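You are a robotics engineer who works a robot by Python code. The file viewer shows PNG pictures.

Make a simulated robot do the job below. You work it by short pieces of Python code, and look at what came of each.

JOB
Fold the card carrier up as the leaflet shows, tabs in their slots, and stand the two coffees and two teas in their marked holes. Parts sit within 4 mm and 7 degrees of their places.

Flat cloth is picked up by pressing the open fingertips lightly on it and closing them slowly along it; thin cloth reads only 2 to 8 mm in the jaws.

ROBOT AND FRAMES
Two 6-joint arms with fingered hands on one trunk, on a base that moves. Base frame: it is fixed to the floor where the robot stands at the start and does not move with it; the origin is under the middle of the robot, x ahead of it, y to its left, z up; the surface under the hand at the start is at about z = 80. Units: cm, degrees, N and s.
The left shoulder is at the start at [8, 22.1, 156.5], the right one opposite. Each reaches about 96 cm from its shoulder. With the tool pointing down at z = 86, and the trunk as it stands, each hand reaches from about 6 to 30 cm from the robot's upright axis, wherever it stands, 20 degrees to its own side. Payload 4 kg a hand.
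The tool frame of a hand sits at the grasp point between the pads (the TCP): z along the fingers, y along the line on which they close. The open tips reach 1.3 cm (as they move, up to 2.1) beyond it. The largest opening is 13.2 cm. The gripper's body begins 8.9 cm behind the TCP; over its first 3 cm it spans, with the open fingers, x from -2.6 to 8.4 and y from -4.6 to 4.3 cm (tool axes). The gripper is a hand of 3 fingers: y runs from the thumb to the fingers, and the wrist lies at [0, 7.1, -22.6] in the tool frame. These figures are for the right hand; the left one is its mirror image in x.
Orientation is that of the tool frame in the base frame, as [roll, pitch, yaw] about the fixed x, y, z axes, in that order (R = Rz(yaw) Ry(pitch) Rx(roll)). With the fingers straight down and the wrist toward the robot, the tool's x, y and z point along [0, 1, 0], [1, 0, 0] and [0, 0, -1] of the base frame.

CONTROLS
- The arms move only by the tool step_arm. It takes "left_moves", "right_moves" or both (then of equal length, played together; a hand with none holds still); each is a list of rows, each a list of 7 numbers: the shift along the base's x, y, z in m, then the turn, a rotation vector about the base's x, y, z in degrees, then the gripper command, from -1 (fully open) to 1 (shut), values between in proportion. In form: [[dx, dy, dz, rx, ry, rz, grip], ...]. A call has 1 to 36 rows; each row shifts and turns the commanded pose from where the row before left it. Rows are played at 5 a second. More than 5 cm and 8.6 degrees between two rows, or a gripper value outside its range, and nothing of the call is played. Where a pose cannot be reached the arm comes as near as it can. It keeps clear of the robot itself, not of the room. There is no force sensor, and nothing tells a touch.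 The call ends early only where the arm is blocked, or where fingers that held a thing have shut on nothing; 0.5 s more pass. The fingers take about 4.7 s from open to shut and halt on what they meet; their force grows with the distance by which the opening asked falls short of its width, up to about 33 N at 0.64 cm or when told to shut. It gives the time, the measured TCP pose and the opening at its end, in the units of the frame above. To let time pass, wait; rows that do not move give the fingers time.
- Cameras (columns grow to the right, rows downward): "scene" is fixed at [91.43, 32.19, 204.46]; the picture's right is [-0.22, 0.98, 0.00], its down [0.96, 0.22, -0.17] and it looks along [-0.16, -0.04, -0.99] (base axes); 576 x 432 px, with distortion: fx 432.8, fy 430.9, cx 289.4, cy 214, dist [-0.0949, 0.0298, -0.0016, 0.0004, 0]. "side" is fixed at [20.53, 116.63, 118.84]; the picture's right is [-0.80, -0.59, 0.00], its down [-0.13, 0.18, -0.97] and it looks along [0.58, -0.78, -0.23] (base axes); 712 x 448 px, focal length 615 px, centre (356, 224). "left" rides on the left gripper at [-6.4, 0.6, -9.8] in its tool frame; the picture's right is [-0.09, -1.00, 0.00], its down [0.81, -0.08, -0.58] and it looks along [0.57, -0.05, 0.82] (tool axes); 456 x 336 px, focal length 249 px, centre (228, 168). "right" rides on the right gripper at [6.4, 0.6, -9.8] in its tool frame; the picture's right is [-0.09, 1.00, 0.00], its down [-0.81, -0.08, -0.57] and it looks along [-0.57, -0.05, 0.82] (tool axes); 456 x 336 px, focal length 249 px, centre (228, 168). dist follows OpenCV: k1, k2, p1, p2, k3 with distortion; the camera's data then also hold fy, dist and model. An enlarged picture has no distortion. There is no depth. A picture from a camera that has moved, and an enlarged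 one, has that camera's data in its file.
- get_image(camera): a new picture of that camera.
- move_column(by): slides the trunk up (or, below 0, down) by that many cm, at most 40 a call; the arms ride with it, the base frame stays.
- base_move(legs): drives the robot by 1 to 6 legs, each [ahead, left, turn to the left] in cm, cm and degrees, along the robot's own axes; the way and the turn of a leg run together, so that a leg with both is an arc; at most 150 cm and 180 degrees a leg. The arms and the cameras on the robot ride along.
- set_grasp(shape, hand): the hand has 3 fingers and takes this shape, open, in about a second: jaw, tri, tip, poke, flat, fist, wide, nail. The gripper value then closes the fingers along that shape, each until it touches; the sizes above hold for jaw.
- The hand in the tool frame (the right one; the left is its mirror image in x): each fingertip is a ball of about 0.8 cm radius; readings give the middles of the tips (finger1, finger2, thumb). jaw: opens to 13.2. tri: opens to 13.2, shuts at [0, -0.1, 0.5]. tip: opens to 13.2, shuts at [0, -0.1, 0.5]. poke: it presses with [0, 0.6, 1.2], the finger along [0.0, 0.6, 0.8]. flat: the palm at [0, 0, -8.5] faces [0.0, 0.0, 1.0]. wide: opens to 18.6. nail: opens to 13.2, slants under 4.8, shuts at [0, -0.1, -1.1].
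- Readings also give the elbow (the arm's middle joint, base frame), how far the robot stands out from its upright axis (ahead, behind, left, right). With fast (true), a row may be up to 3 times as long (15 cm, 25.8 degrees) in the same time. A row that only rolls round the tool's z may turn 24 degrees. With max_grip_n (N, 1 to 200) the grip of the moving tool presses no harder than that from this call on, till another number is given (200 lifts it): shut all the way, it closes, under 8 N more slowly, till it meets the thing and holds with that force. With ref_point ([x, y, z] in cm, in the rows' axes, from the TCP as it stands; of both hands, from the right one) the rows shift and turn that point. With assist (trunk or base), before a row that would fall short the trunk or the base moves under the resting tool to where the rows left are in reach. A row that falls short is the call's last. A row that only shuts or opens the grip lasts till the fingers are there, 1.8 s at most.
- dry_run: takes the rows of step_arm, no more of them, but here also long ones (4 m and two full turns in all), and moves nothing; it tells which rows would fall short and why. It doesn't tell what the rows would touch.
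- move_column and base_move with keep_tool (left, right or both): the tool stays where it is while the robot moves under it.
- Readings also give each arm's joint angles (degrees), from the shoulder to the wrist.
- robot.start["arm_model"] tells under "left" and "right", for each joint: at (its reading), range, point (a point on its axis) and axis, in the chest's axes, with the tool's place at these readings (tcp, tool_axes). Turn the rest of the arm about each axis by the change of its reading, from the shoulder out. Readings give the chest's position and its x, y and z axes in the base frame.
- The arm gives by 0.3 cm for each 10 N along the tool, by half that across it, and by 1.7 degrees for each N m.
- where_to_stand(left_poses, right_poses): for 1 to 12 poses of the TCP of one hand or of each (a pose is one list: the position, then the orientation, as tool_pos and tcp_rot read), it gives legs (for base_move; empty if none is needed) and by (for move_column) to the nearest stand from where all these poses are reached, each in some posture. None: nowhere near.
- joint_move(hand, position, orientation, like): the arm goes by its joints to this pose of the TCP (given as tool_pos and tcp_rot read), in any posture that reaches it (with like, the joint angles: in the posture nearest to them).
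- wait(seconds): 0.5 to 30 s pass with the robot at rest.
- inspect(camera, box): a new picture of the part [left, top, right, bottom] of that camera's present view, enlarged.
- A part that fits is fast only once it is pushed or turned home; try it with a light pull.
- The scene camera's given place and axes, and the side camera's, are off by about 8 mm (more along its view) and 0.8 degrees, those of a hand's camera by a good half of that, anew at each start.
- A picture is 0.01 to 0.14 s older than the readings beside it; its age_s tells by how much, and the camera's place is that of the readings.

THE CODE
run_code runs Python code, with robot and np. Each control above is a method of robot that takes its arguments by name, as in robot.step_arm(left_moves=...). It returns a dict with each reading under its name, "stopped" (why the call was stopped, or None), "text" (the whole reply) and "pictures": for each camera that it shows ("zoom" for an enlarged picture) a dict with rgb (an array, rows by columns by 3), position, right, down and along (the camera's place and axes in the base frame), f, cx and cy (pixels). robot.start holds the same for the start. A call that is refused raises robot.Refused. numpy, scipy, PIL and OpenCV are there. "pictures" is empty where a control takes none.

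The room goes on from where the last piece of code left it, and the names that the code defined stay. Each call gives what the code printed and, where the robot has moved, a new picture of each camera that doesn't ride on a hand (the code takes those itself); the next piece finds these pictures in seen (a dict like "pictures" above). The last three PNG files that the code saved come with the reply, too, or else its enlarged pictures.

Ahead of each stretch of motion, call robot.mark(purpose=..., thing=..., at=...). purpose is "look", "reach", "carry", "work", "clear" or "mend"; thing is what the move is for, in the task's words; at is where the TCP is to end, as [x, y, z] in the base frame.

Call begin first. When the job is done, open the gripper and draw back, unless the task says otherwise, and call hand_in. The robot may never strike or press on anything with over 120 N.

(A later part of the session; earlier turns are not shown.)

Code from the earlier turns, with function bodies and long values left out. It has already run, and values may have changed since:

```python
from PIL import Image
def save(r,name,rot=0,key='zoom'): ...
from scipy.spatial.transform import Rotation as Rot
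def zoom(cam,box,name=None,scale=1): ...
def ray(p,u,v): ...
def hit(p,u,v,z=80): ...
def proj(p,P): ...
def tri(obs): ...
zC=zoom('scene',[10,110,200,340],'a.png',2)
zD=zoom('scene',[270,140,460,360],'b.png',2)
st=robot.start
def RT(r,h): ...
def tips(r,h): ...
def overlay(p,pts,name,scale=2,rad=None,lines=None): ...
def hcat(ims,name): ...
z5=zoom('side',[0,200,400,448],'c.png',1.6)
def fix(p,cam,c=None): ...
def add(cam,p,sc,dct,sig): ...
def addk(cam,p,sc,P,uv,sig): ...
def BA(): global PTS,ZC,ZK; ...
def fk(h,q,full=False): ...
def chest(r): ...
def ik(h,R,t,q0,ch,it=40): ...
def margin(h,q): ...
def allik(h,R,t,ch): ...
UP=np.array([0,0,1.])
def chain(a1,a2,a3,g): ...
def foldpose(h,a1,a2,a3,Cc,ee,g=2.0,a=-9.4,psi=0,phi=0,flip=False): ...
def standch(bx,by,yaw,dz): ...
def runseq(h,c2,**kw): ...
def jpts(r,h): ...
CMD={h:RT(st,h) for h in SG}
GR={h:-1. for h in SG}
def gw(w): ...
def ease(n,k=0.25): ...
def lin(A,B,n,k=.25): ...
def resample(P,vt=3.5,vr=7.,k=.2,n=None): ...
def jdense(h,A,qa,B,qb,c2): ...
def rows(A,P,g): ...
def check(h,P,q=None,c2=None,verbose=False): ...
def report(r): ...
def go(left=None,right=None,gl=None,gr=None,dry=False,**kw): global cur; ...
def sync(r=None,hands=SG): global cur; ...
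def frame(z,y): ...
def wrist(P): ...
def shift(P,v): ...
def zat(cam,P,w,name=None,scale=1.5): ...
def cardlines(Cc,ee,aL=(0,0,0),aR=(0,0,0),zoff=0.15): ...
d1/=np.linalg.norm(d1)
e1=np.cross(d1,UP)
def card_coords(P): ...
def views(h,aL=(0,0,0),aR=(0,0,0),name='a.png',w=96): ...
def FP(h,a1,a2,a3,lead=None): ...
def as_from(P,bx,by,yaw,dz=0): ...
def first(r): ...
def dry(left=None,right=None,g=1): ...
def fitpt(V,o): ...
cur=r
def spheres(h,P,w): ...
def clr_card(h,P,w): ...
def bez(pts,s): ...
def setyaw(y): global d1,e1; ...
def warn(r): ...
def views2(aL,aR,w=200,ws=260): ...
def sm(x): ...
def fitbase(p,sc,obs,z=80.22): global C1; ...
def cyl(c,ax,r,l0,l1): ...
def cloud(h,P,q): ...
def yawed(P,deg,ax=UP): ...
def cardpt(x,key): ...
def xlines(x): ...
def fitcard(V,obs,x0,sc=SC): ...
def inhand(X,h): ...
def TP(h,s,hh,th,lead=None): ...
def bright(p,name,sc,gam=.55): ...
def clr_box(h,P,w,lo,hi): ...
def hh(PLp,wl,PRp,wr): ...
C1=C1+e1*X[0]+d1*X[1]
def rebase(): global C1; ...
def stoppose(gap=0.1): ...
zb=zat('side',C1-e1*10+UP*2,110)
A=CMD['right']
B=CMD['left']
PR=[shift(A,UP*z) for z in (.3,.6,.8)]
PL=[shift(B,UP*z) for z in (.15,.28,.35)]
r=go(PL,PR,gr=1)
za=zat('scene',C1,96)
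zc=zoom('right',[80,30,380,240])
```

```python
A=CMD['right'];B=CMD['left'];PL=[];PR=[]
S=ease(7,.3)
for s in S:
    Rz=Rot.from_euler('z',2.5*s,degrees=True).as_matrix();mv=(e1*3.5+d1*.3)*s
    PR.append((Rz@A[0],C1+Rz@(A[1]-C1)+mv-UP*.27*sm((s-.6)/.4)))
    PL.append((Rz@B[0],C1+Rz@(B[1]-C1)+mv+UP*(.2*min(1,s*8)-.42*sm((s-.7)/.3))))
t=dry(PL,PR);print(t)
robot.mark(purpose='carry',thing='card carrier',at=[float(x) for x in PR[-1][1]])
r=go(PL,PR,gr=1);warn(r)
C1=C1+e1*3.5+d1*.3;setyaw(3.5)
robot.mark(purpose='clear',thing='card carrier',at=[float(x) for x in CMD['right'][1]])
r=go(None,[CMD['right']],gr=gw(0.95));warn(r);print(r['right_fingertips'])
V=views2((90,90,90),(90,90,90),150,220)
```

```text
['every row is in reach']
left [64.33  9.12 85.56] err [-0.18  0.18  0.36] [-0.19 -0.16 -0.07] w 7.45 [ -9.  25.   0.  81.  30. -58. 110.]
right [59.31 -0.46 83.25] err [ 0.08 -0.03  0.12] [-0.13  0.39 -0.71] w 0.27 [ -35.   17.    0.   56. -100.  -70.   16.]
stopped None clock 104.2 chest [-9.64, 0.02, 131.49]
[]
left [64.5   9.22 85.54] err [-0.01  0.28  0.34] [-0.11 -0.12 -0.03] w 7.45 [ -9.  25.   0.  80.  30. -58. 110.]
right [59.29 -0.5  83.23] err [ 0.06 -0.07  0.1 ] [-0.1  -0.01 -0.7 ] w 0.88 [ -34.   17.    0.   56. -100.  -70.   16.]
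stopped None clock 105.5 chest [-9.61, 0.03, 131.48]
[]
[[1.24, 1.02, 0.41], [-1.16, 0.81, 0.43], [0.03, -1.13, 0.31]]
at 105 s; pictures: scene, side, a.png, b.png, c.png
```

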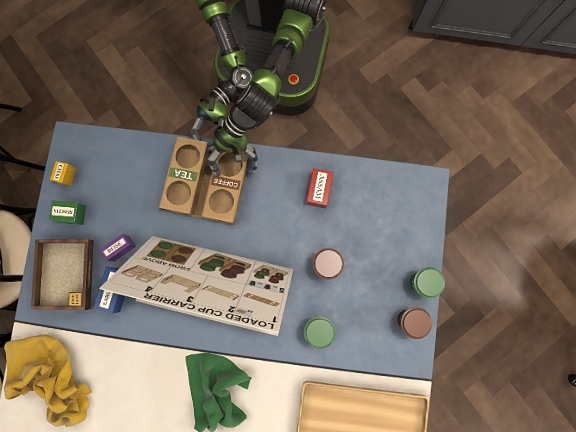

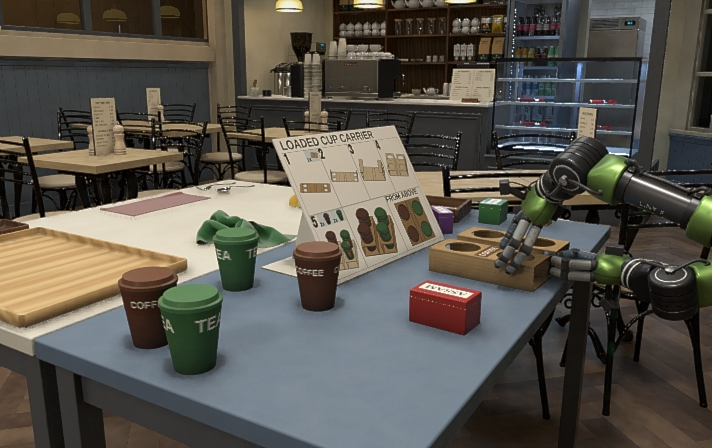

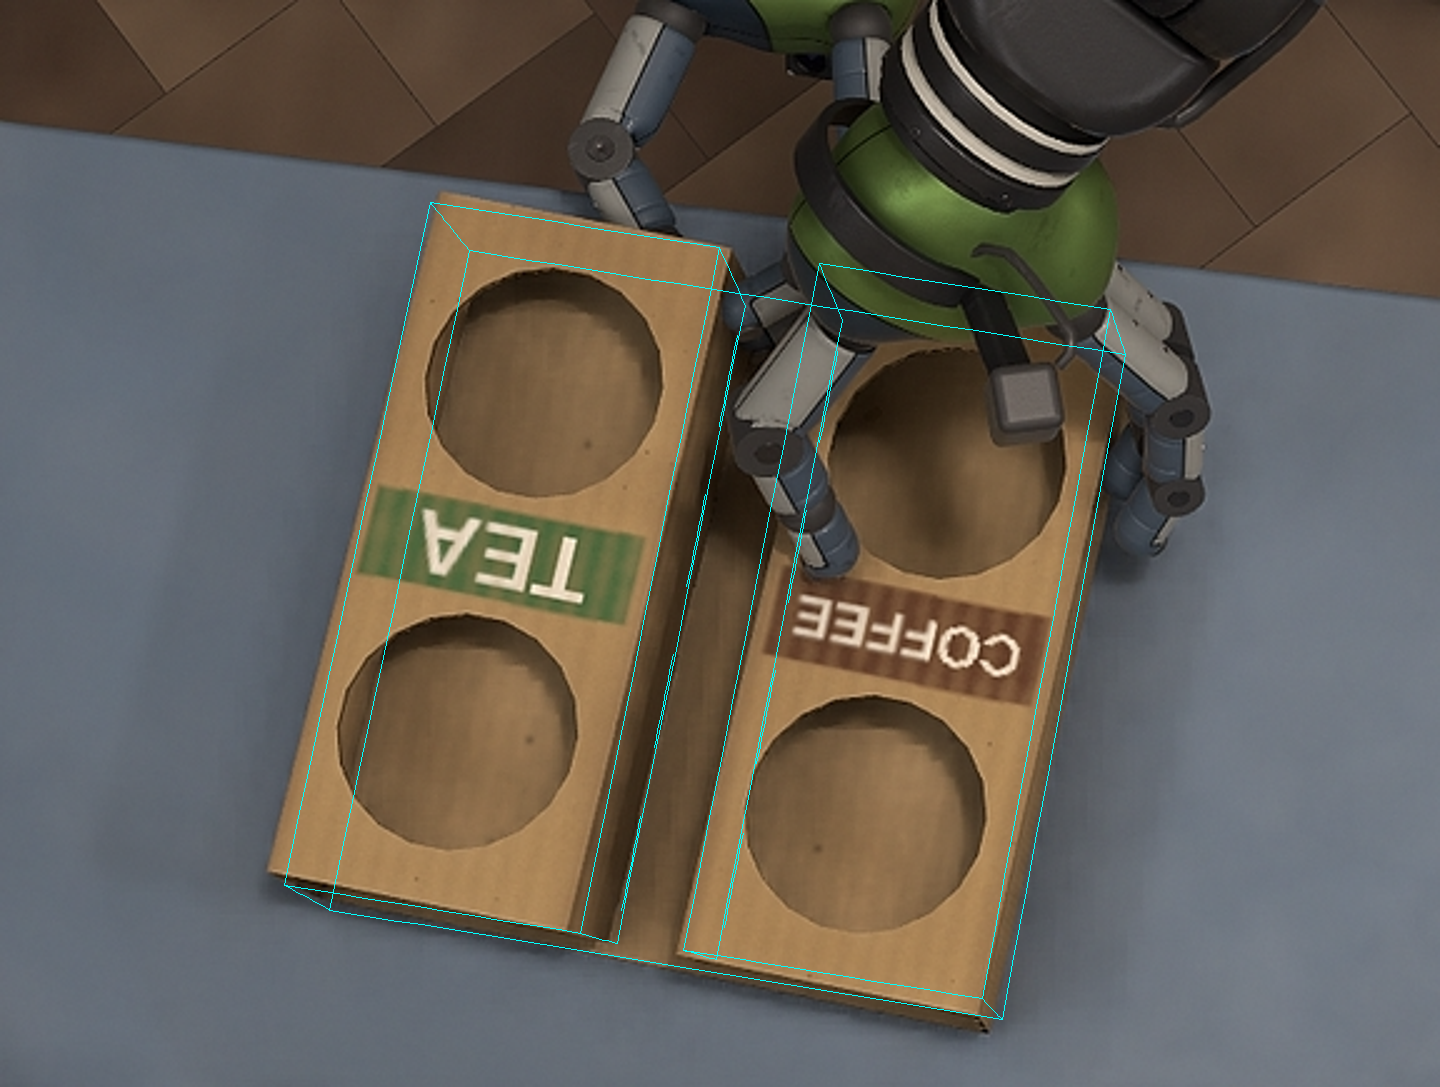

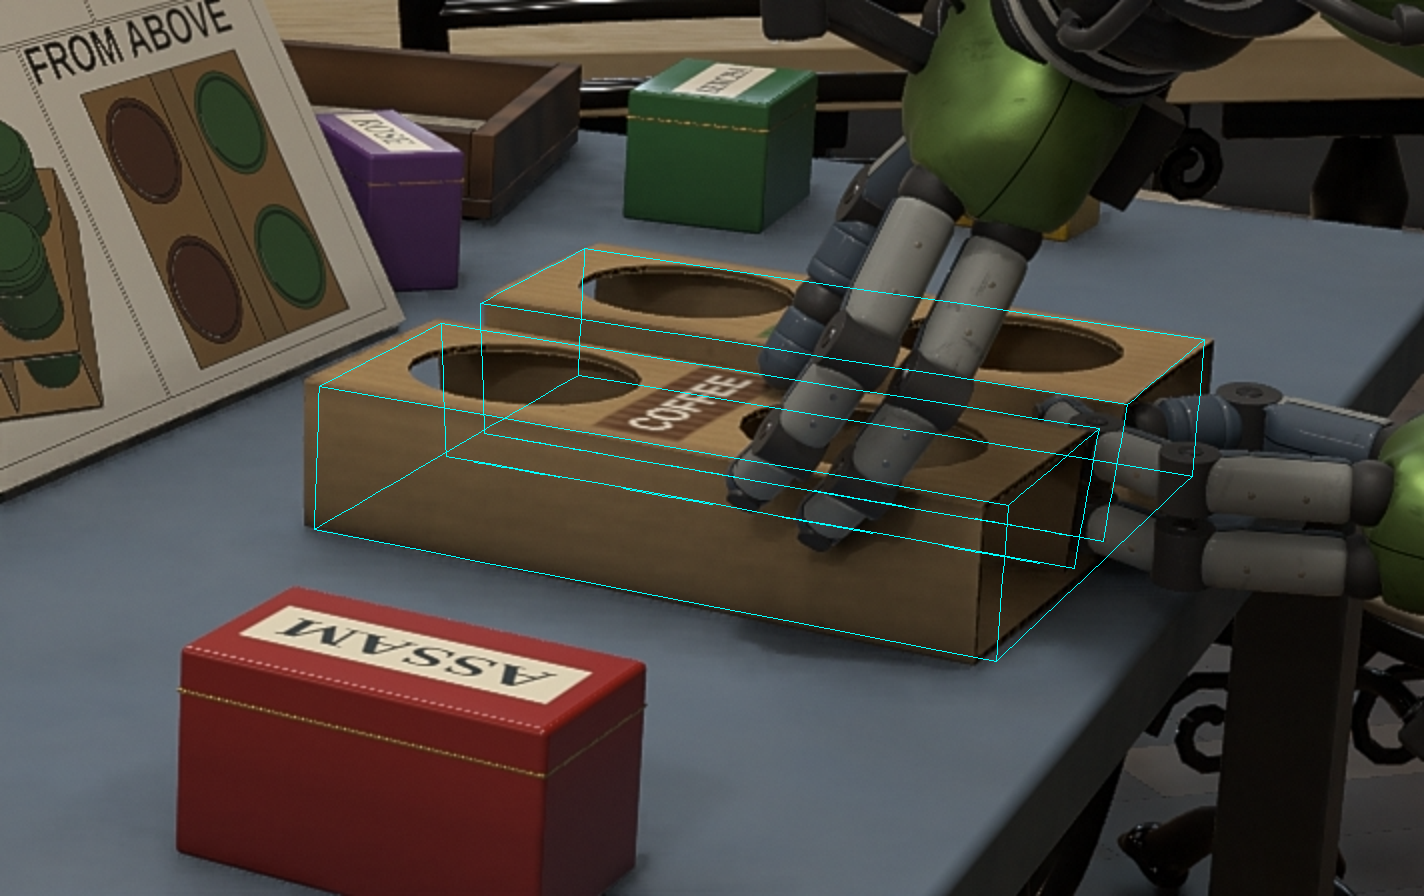

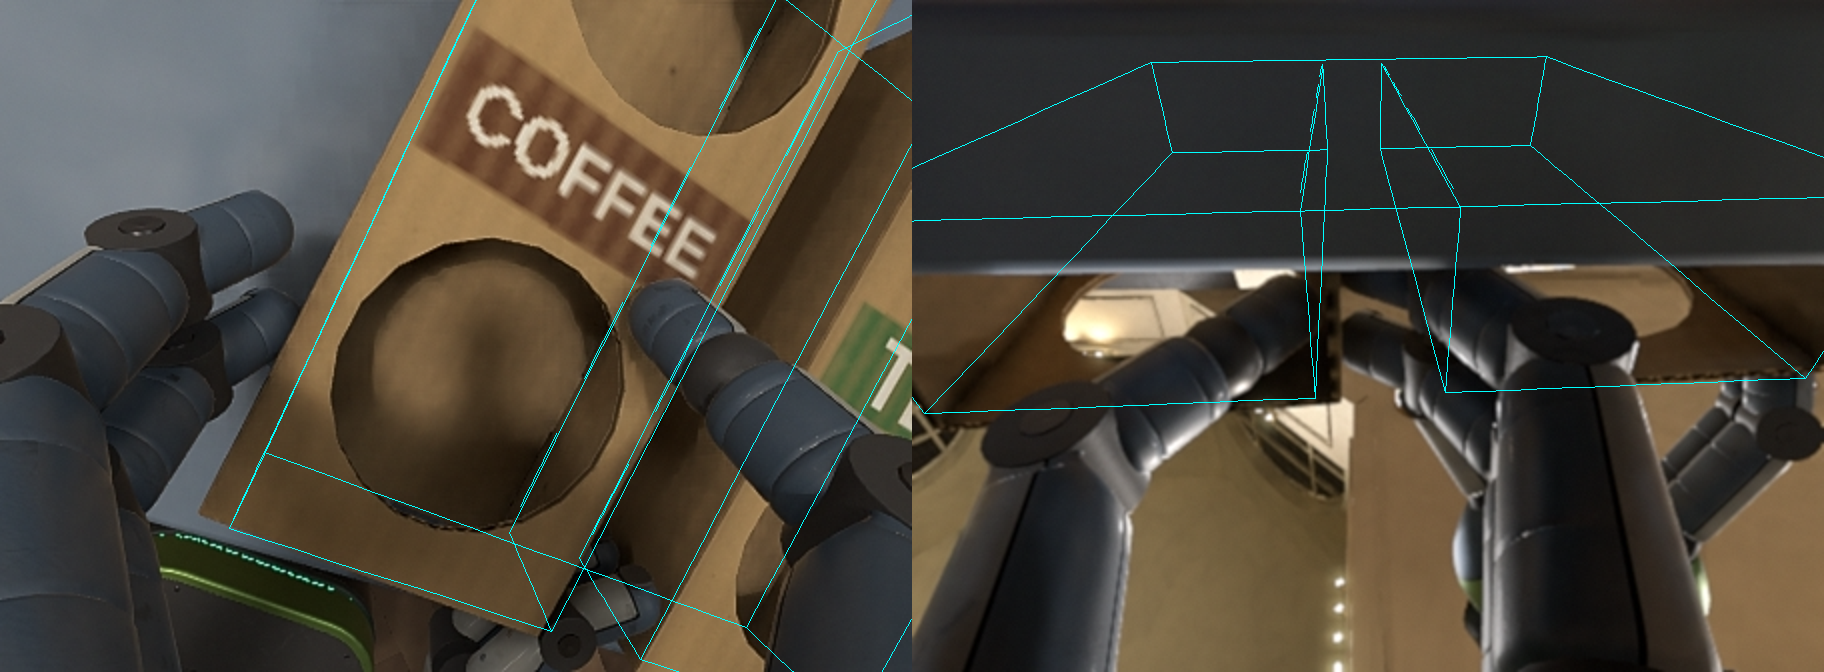

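```python
setyaw(1.7)
S0f=fix(st['pictures']['side'],'side');zCf=fix(zC,'scene');zDf=fix(zD,'scene');z5f=fix(z5,'side')
LT=tri([(zCf,1087/2,833/2),(S0f,273,137)]);LT2=tri([(zCf,427/2,667/2),(S0f,394,125)]);print(LT,LT2)
print('leaflet foot',hit(zCf,1139/2,590/2,80.2),hit(zCf,628/2,472/2,80.2),hit(z5f,745/1.6,202/1.6,80.2))
CUP={k[2:]:PTS[k].copy() for k in PTS if k[0]=='k'};print(CUP)
print('assam',[hit(zDf,u/2,v/2,85.6) for u,v in ((369,114),(446,127),(422,255),(343,243))])
def circ(c,r,z,n=40): return [[c[0]+r*np.cos(t),c[1]+r*np.sin(t),z] for t in np.linspace(0,2*np.pi,n)]
def cuplines(c,z0=79.88): return [circ(c,r,z0+z) for r,z in ((2.85,0),(4.15,9.2),(4.15,9.7),(3.55,10.6))]
p=fix(zoom('side',[90,215,360,390]),'side');overlay(p,None,'a.png',2,lines=sum([cuplines(c) for c in CUP.values()],[]))
p=fix(zoom('scene',[270,230,460,365]),'scene');overlay(p,None,'b.png',2.2,lines=sum([cuplines(c)[2:] for c in CUP.values()],[]))
HOLE={'RF':C1+e1*5.51-d1*6.1,'RN':C1-e1*5.51-d1*6.1,'LF':C1+e1*5.51+d1*6.1,'LN':C1-e1*5.51+d1*6.1}
def cuppose(c,yaw,tilt,z0=79.88,hz=8.1):
    f=np.array([np.cos(np.radians(yaw)),np.sin(np.radians(yaw)),0]);t=np.radians(tilt)
    R=frame(np.sin(t)*f-np.cos(t)*UP,np.cross(UP,f));return R,np.array([c[0],c[1],z0+hz])-R[:,2]*.45
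for stand in [(25,8,0,-15),(30,10,0,-15),(30,10,0,-10),(33,10,0,-15)]:
  for tilt in (0,15):
    c2=standch(*stand);out=[]
    for k,c,yaw in [('tea2',CUP['tea2'],10),('cof1',CUP['cof1'],10),('tea1',CUP['tea1'],10),('cof2',CUP['cof2'],30)]+[(k,HOLE[k],-10) for k in HOLE]:
        q,ok=ik('left',*cuppose(c,yaw,tilt),[0,30,0,70,20,-80,90],c2);out.append(f"{k} {ok and int(margin('left',q))} j4 {q[3]:.0f}")
    print(stand,tilt,out)
```

```text
(array([103.49,  31.85, 106.92]), array([0.34, 0.34])) (array([103.1 , -10.19, 106.55]), array([0.14, 0.14]))
leaflet foot [88.02 31.79 80.2 ] [ 87.97 -10.24  80.2 ] [107.23  31.8   80.2 ]
{'cof1': array([84.97, 40.61, 90.49]), 'cof2': array([95.09, 66.54, 90.49]), 'tea1': array([102.94,  42.19,  90.49]), 'tea2': array([83.91, 67.92, 90.49])}
assam [array([59.27, 31.14, 85.6 ]), array([58.98, 36.85, 85.6 ]), array([68.69, 37.13, 85.6 ]), array([69.09, 31.36, 85.6 ])]
(25, 8, 0, -15) 0 ['tea2 False j4 12', 'cof1 11 j4 75', 'tea1 False j4 24', 'cof2 False j4 -4', 'RF 29 j4 82', 'RN 30 j4 100', 'LF 19 j4 94', 'LN 21 j4 112']
(25, 8, 0, -15) 15 ['tea2 15 j4 44', 'cof1 20 j4 88', 'tea1 False j4 4', 'cof2 False j4 3', 'RF 40 j4 93', 'RN 39 j4 108', 'LF 30 j4 104', 'LN 27 j4 119']
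(30, 10, 0, -15) 0 ['tea2 5 j4 46', 'cof1 8 j4 88', 'tea1 False j4 28', 'cof2 False j4 4', 'RF 31 j4 88', 'RN 33 j4 104', 'LF 21 j4 102', 'LN 25 j4 117']
(30, 10, 0, -15) 15 ['tea2 8 j4 63', 'cof1 18 j4 98', 'tea1 32 j4 53', 'cof2 32 j4 47', 'RF 41 j4 98', 'RN 36 j4 110', 'LF 33 j4 110', 'LN 23 j4 123']
(30, 10, 0, -10) 0 ['tea2 16 j4 29', 'cof1 14 j4 80', 'tea1 False j4 24', 'cof2 False j4 -0', 'RF 37 j4 81', 'RN 40 j4 96', 'LF 27 j4 95', 'LN 32 j4 110']
(30, 10, 0, -10) 15 ['tea2 15 j4 53', 'cof1 24 j4 91', 'tea1 37 j4 39', 'cof2 28 j4 30', 'RF 49 j4 90', 'RN 44 j4 103', 'LF 40 j4 103', 'LN 31 j4 116']
(33, 10, 0, -15) 0 ['tea2 1 j4 55', 'cof1 6 j4 94', 'tea1 25 j4 40', 'cof2 23 j4 25', 'RF 31 j4 93', 'RN 34 j4 107', 'LF 21 j4 107', 'LN 26 j4 121']
(33, 10, 0, -15) 15 ['tea2 4 j4 69', 'cof1 16 j4 103', 'tea1 28 j4 63', 'cof2 28 j4 57', 'RF 42 j4 102', 'RN 34 j4 113', 'LF 32 j4 115', 'LN 20 j4 126']
at 105 s; pictures: a.png, b.png
```

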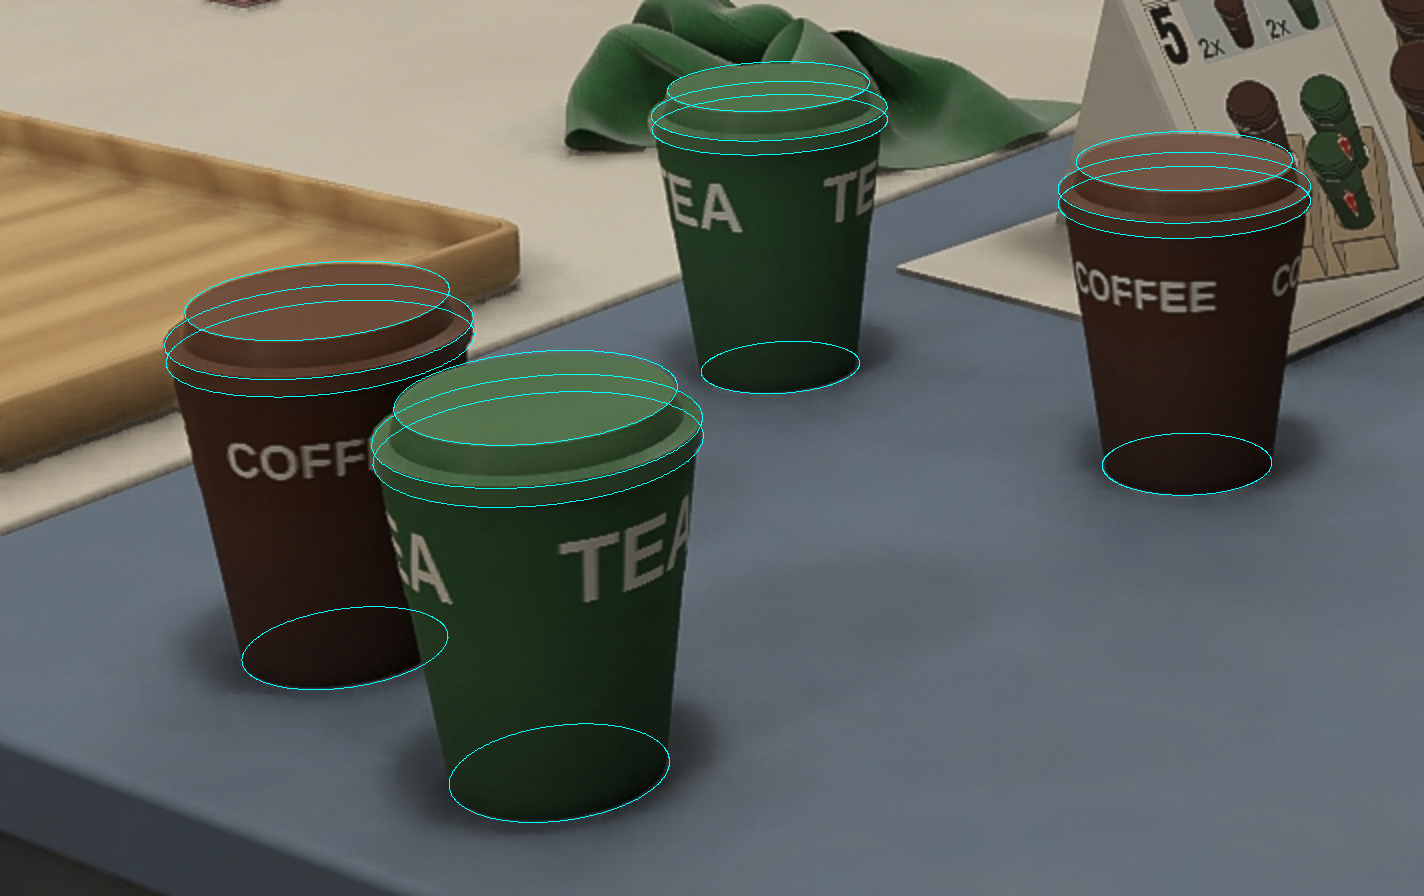

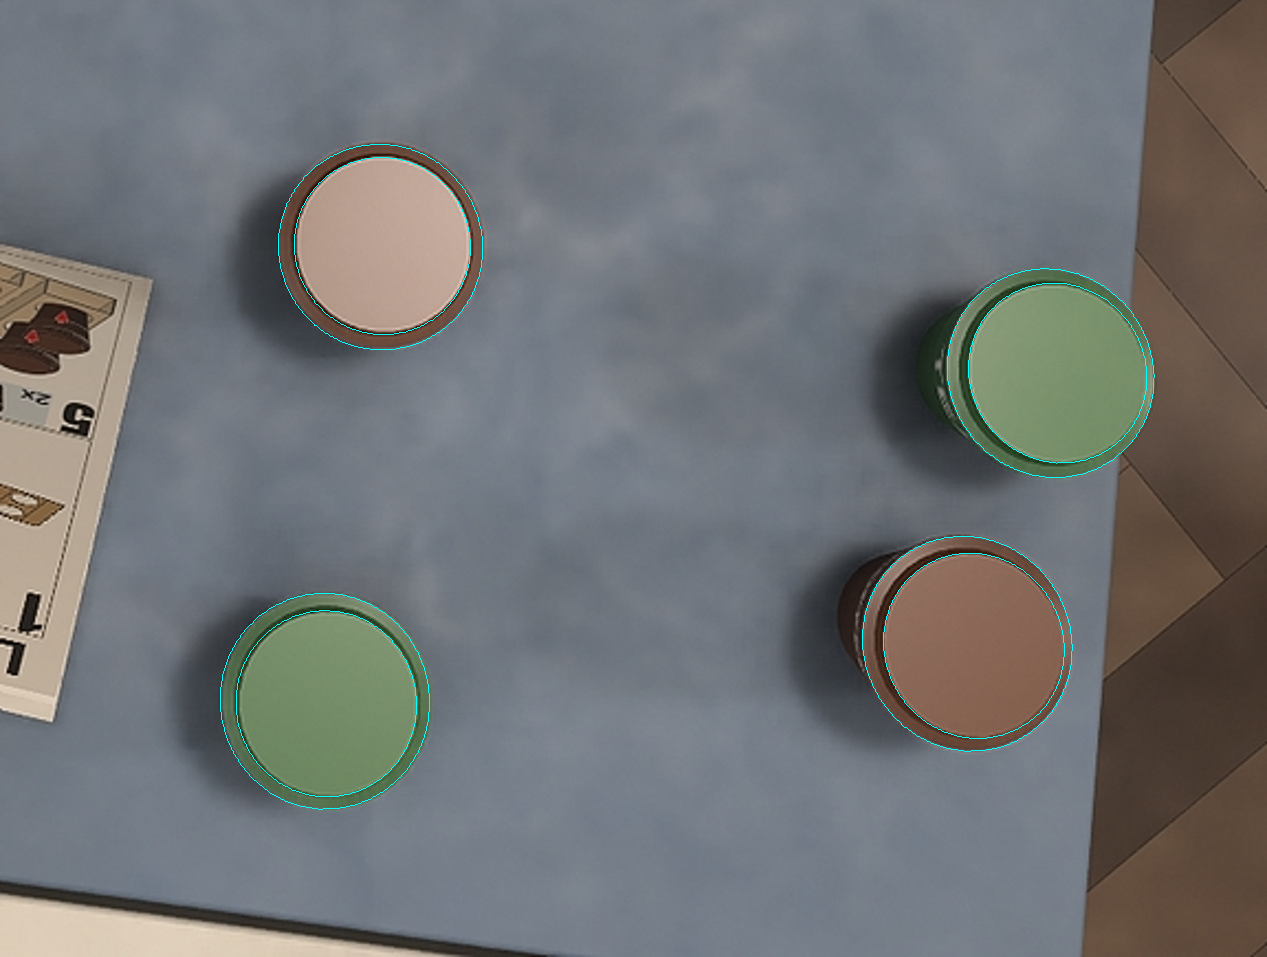

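```python
STAND=(30,14,0,-12);c2=standch(*STAND);c0=chest(cur)
YAW={'tea2':20,'cof1':5,'tea1':0,'cof2':25}
for k in CUP: print(k,ik('left',*cuppose(CUP[k],YAW[k],15),[0,30,0,70,20,-80,90],c2))
for k in HOLE: print(k,ik('left',*cuppose(HOLE[k],-20,15),[0,30,0,70,20,-80,90],c2))
MOVE=np.array([40,14,13.])
# right: straight out, then swing to the side
A=CMD['right'];out=[shift(A,-e1*x) for x in (.4,1.1,2.2,3.8)]
qa=check('right',out)[1][-1];qb=np.array([50,0,0,100,-90,-62,14.])
Rb,tb=fk('right',qb);B=(c0[0]@Rb,c0[0]@tb+c0[1]);print(B[1])
D=jdense('right',out[-1],qa,B,qb,c0)
ctrl=[out[-1][1],out[-1][1]-e1*14+UP*1,np.array([44,-35,95.]),B[1]]
D=[(p[0],bez(ctrl,s)) for p,s in zip(D,np.linspace(0,1,len(D)))]
PR=out+resample(D,vt=4,vr=7,k=.12);m,Q=check('right',PR);print(len(PR),m,Q[:,1].round())
n=len(PR)
H=shift(CMD['left'],-UP*.15)
Lp=shift(cuppose(CUP['tea2'],YAW['tea2'],15),UP*15-MOVE)
D=lin(H,Lp,40,k=.01);ctrl=[H[1],H[1]+UP*13+d1*2,Lp[1]+UP*5-d1*18,Lp[1]]
D=[H]+[(p[0],bez(ctrl,s)) for p,s in zip(D,np.linspace(0,1,41)[1:])]
PL=[H]*4+resample(D,n=n-4,k=.25)
print(check('left',PL)[0]);print(np.c_[[p[1] for p in PL],[p[1] for p in PR]])
print(dry(PL,PR))
```

```text
cof1 (array([ 15.32,   5.92,   0.  ,  95.01,  42.  , -93.56,  79.75]), True)
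cof2 (array([ 35.21,  37.64,   0.  ,  47.35,  42.44, -81.64,  69.12]), True)
tea1 (array([ 12.62,  39.84,   0.  ,  43.45,  42.6 , -82.01,  66.16]), True)
tea2 (array([ 43.88,  23.15,   0.  ,  71.26,  42.38, -97.8 ,  65.34]), True)
RF (array([-43.86,  12.37,   0.  ,  86.76,  32.38, -71.44, 105.55]), True)
RN (array([-55.43,   1.72,   0.  ,  99.99,  26.14, -68.11, 117.48]), True)
LF (array([-30.98,   0.48,   0.  , 101.4 ,  36.93, -80.91,  96.44]), True)
LN (array([-42.55, -12.74,   0.  , 114.53,  32.51, -74.38, 105.91]), True)
[ 22.06 -74.58 101.37]
29 10.24409511551184 [ 17.  15.  14.  11.  11.  10.   8.   6.   4.   1.  -1.  -4.  -6.  -8. -10. -11. -13. -13. -14. -14. -14. -13. -12. -10.  -8.  -6.  -3.  -1.  -0.]
0.8457184036428771
[[ 64.51   8.94  85.05  58.83  -0.44  83.13]
 [ 64.51   8.94  85.05  58.13  -0.46  83.13]
 [ 64.51   8.94  85.05  57.03  -0.5   83.13]
 [ 64.51   8.94  85.05  55.43  -0.54  83.13]
 [ 64.5    9.02  85.49  54.38  -0.65  83.23]
 [ 64.43   9.23  86.34  52.45  -1.25  83.54]
 [ 64.21   9.69  87.56  49.93  -3.1   84.27]
 [ 63.72  10.55  89.01  47.83  -5.96  85.26]
 [ 62.86  11.92  90.5   46.22  -9.19  86.29]
 [ 61.62  13.83  91.83  44.91 -12.57  87.32]
 [ 60.22  15.97  92.83  43.76 -16.01  88.33]
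 [ 58.77  18.21  93.53  42.71 -19.49  89.31]
 [ 57.32  20.5   94.01  41.7  -22.99  90.27]
 [ 55.88  22.82  94.31  40.7  -26.5   91.2 ]
 [ 54.47  25.19  94.47  39.7  -30.01  92.1 ]
 [ 53.1   27.57  94.52  38.67 -33.53  92.98]
 [ 51.78  29.99  94.47  37.62 -37.04  93.83]
 [ 50.5   32.43  94.33  36.52 -40.55  94.66]
 [ 49.3   34.89  94.11  35.37 -44.04  95.45]
 [ 48.17  37.38  93.82  34.16 -47.52  96.23]
 [ 47.12  39.9   93.46  32.89 -50.99  96.97]
 [ 46.17  42.45  93.03  31.56 -54.44  97.68]
 [ 45.35  45.03  92.54  30.16 -57.86  98.37]
 [ 44.69  47.54  92.    28.69 -61.27  99.03]
 [ 44.25  49.64  91.51  27.14 -64.64  99.66]
 [ 44.01  51.33  91.09  25.52 -67.99 100.26]
 [ 43.88  52.61  90.76  23.83 -71.3  100.83]
 [ 43.83  53.46  90.53  22.66 -73.49 101.19]
 [ 43.8   53.88  90.41  22.06 -74.58 101.37]]
['every row is in reach']
at 105 s; pictures: scene, side
```

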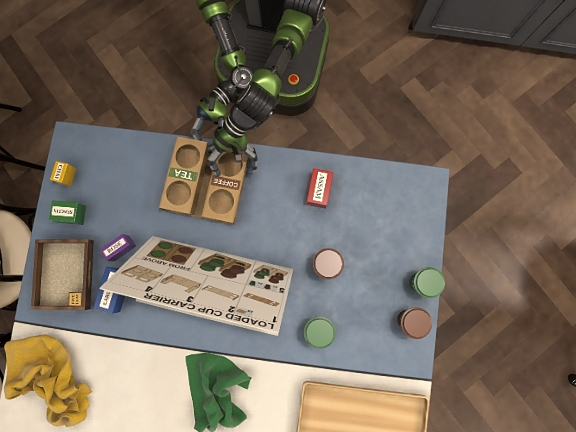

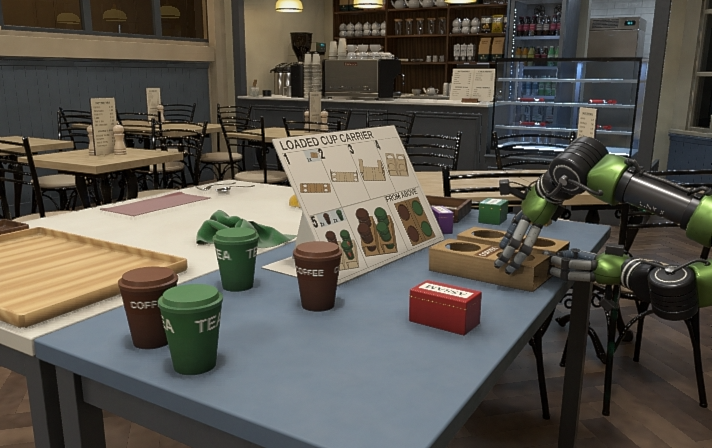

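```python
qb=np.array([18,0,0,100,-90,-62,14.]);Rb,tb=fk('right',qb);B=(c0[0]@Rb,c0[0]@tb+c0[1]);print(B[1])
D=jdense('right',out[-1],qa,B,qb,c0)
ctrl=[out[-1][1],out[-1][1]-e1*11+UP*1.5,np.array([48,-25,96.]),B[1]]
D=[(p[0],bez(ctrl,s)) for p,s in zip(D,np.linspace(0,1,len(D)))]
PR=out+resample(D,vt=3.5,vr=7,k=.15);n=len(PR)
Lp=shift(cuppose(CUP['tea2'],YAW['tea2'],15),UP*12-MOVE)
D=lin(H,Lp,40,k=.01);ctrl=[H[1],H[1]+UP*12+d1*4,Lp[1]+UP*7-d1*18,Lp[1]]
D=[H]+[(p[0],bez(ctrl,s)) for p,s in zip(D,np.linspace(0,1,41)[1:])]
PL=[H]*4+resample(D,n=n-4,k=.25)
t=dry(PL,PR);print(t,n,check('left',PL)[0])
if 'every' in t[0]:
    robot.mark(purpose='clear',thing='card carrier',at=[float(x) for x in Lp[1]])
    r=go(PL,PR,gl=[GR['left']]*6+[gw(11.2)]*(n-6),gr=[GR['right']]*5+[-1]*(n-5));warn(r)
    V={'scene':fix(zat('scene',C1+UP*2,120),'scene'),'side':fix(zat('side',C1+UP*2,170),'side')}
    bright(V['scene'],'a.png',2.5,.75);bright(V['side'],'b.png',2,.6)
```

```text
[ 46.09 -53.89 101.41]
['every row is in reach'] 25 3.776370005419892
left [43.66 54.09 87.58] err [-0.14  0.21  0.17] [-0.03  0.09  0.  ] w 11.27 [  44.   26.    0.   88.   46. -112.   79.]
right [ 46.14 -53.78 101.54] err [0.05 0.11 0.13] [ 0.26  0.11 -0.7 ] w 13.06 [ 18.   0.   0. 100. -89. -63.  13.]
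stopped None clock 111.1 chest [-9.65, 0.05, 131.48]
[]
at 111 s; pictures: scene, side, a.png, b.png
```

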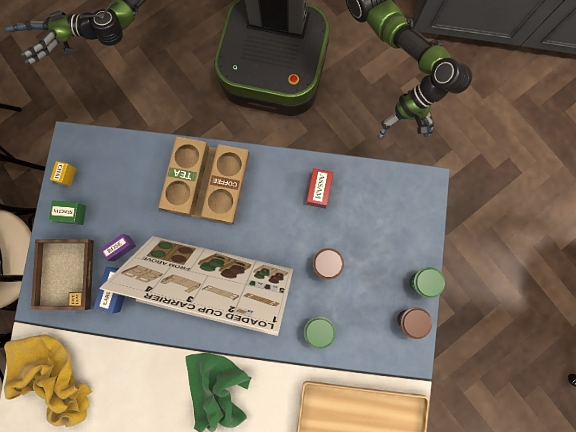

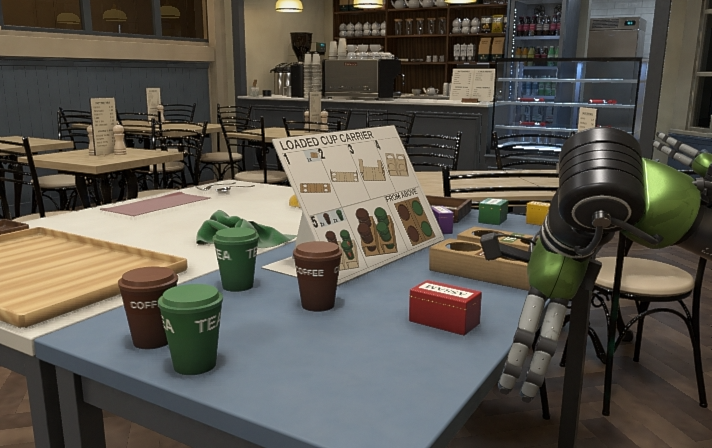

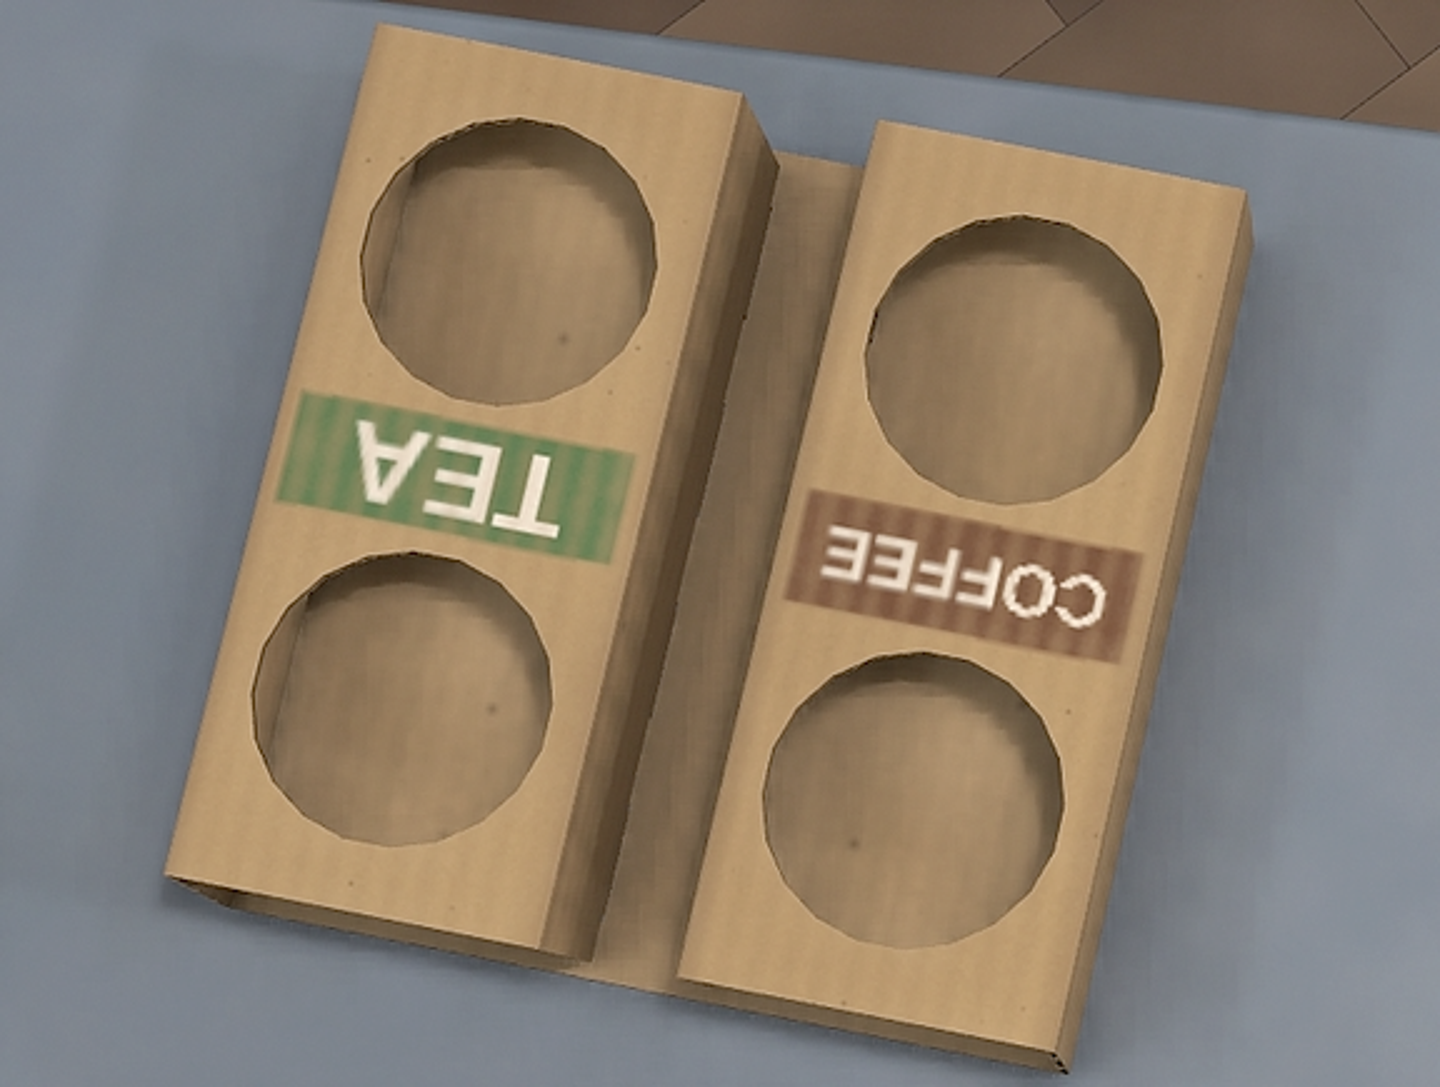

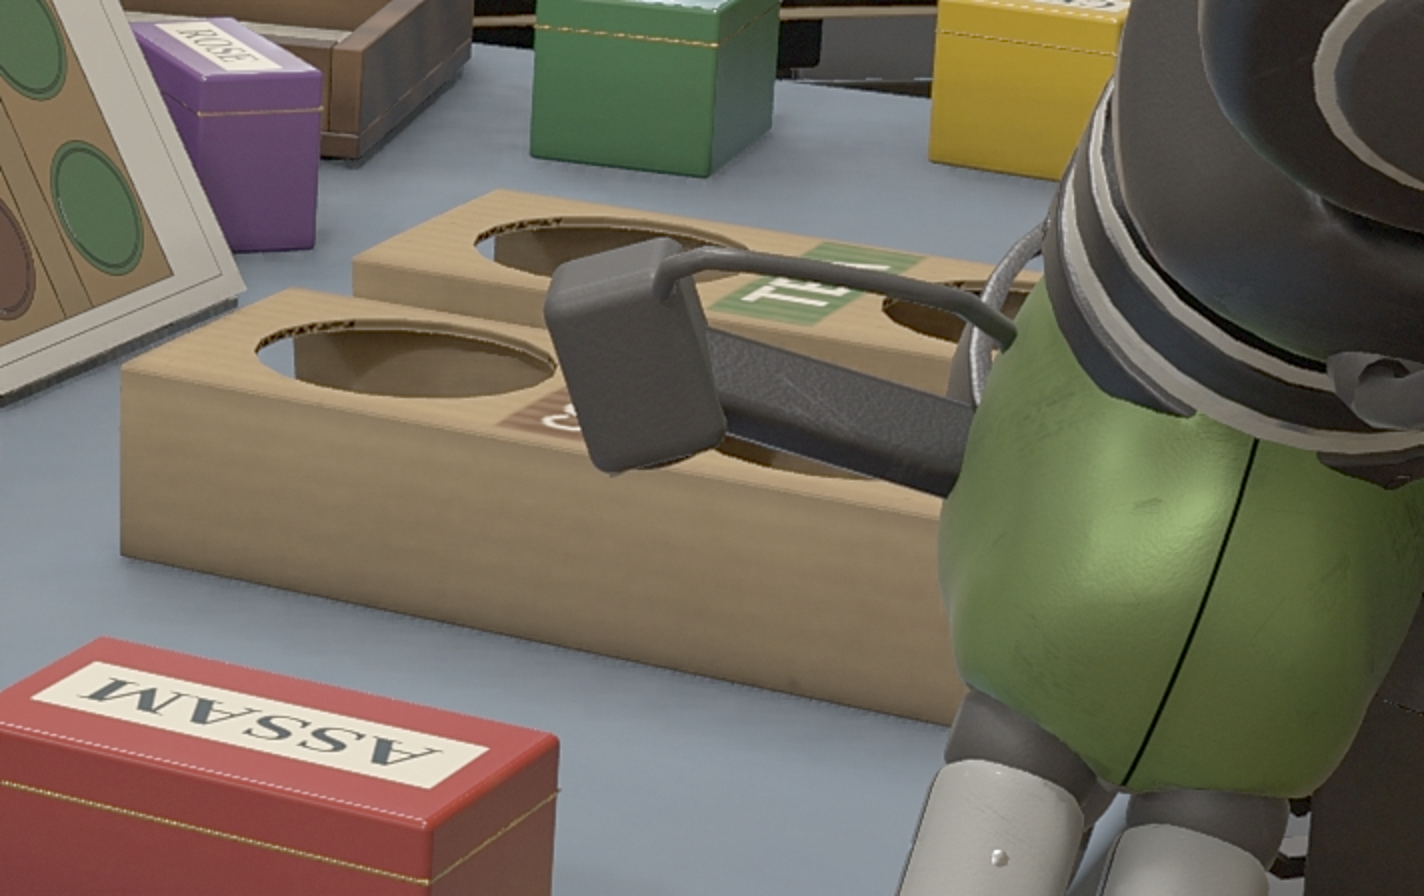

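```python
print(CUP, HOLE)
print(cur.keys())
for k,(u,v) in dict(RN=(509,262),RF=(402,699),LN=(1014,359),LF=(914,800)).items():
    print(k, hit(V['scene'],u/2.5,v/2.5,84.85))
```

```text
{'cof1': array([84.97, 40.61, 90.49]), 'cof2': array([95.09, 66.54, 90.49]), 'tea1': array([102.94,  42.19,  90.49]), 'tea2': array([83.91, 67.92, 90.49])} {'RF': array([74.41, -4.57, 80.02]), 'RN': array([63.39, -4.9 , 80.02]), 'LF': array([74.05,  7.62, 80.02]), 'LN': array([63.03,  7.3 , 80.02])}
dict_keys(['stopped', 'text', 'clock', 'left_tool_pos', 'left_tcp_rot', 'left_gripper_width', 'left_shape', 'left_fingertips', 'left_joint angles', 'left_elbow', 'right_tool_pos', 'right_tcp_rot', 'right_gripper_width', 'right_shape', 'right_fingertips', 'right_joint angles', 'right_elbow', "left joints allow a turn about the tool's z of", "right joints allow a turn about the tool's z of", 'trunk travel left (down, up)', 'robot x, y, heading', 'stands out', 'chest position', 'chest axes', 'pictures'])
RN [63.47 -5.19 84.85]
RF [74.5  -4.89 84.85]
LN [63.12  7.37 84.85]
LF [74.17  7.68 84.85]
at 111 s; pictures: none, as the robot has not moved
```

```python
ps=robot.get_image(camera='scene')['pictures']['scene'];Image.fromarray(ps['rgb']).resize((1152,864),Image.BICUBIC).save('a.png')
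pd_=robot.get_image(camera='side')['pictures']['side'];Image.fromarray(pd_['rgb']).resize((1424,896),Image.BICUBIC).save('b.png')
z=fix(zat('scene',[68.7,1.3,84],130),'scene')
HM={'RN':(63.47,-5.19),'RF':(74.5,-4.89),'LN':(63.12,7.37),'LF':(74.17,7.68)}
overlay(z,None,'c.png',2.5,lines=[circ(c,3.575,84.85) for c in HM.values()])
print(cur['text'])
```

```text
clock: 111.1
left_tool_pos: [43.66, 54.09, 87.58]
left_tcp_rot: [-180.0, 14.9, -160.0]
left_gripper_width: 11.27
left_shape: jaw
left_fingertips: [[-1.18, 6.43, 0.5], [1.13, 6.39, 0.53], [-0.01, -6.57, 0.39]]
left_joint angles: [44.2, 25.5, 0.0, 88.2, 46.1, -111.9, 79.0]
left_elbow: [11.97, 35.66, 99.31]
right_tool_pos: [46.14, -53.78, 101.54]
right_tcp_rot: [39.0, 66.8, -1.2]
right_gripper_width: 13.06
right_shape: jaw
right_fingertips: [[1.14, 7.36, 0.5], [-1.21, 7.3, 0.52], [0.07, -7.46, 0.44]]
right_joint angles: [18.1, 0.2, 0.0, 100.4, -89.3, -62.7, 13.2]
right_elbow: [1.39, -23.35, 93.96]
left joints allow a turn about the tool's z of: [0.0, -90.0]
right joints allow a turn about the tool's z of: [220.0, -90.0]
trunk travel left (down, up): [-56.7, 27.3]
robot x, y, heading: [-9.88, 0.04, 0.1]
stands out: [62.7, 29.0, 65.3, 61.1]
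chest position: [-9.65, 0.05, 131.48]
chest axes: [[1.0, 0.0, -0.0021], [0.0, 1.0, -0.0006], [0.0021, 0.0006, 1.0]]
at 111 s; pictures: a.png, b.png, c.png
```

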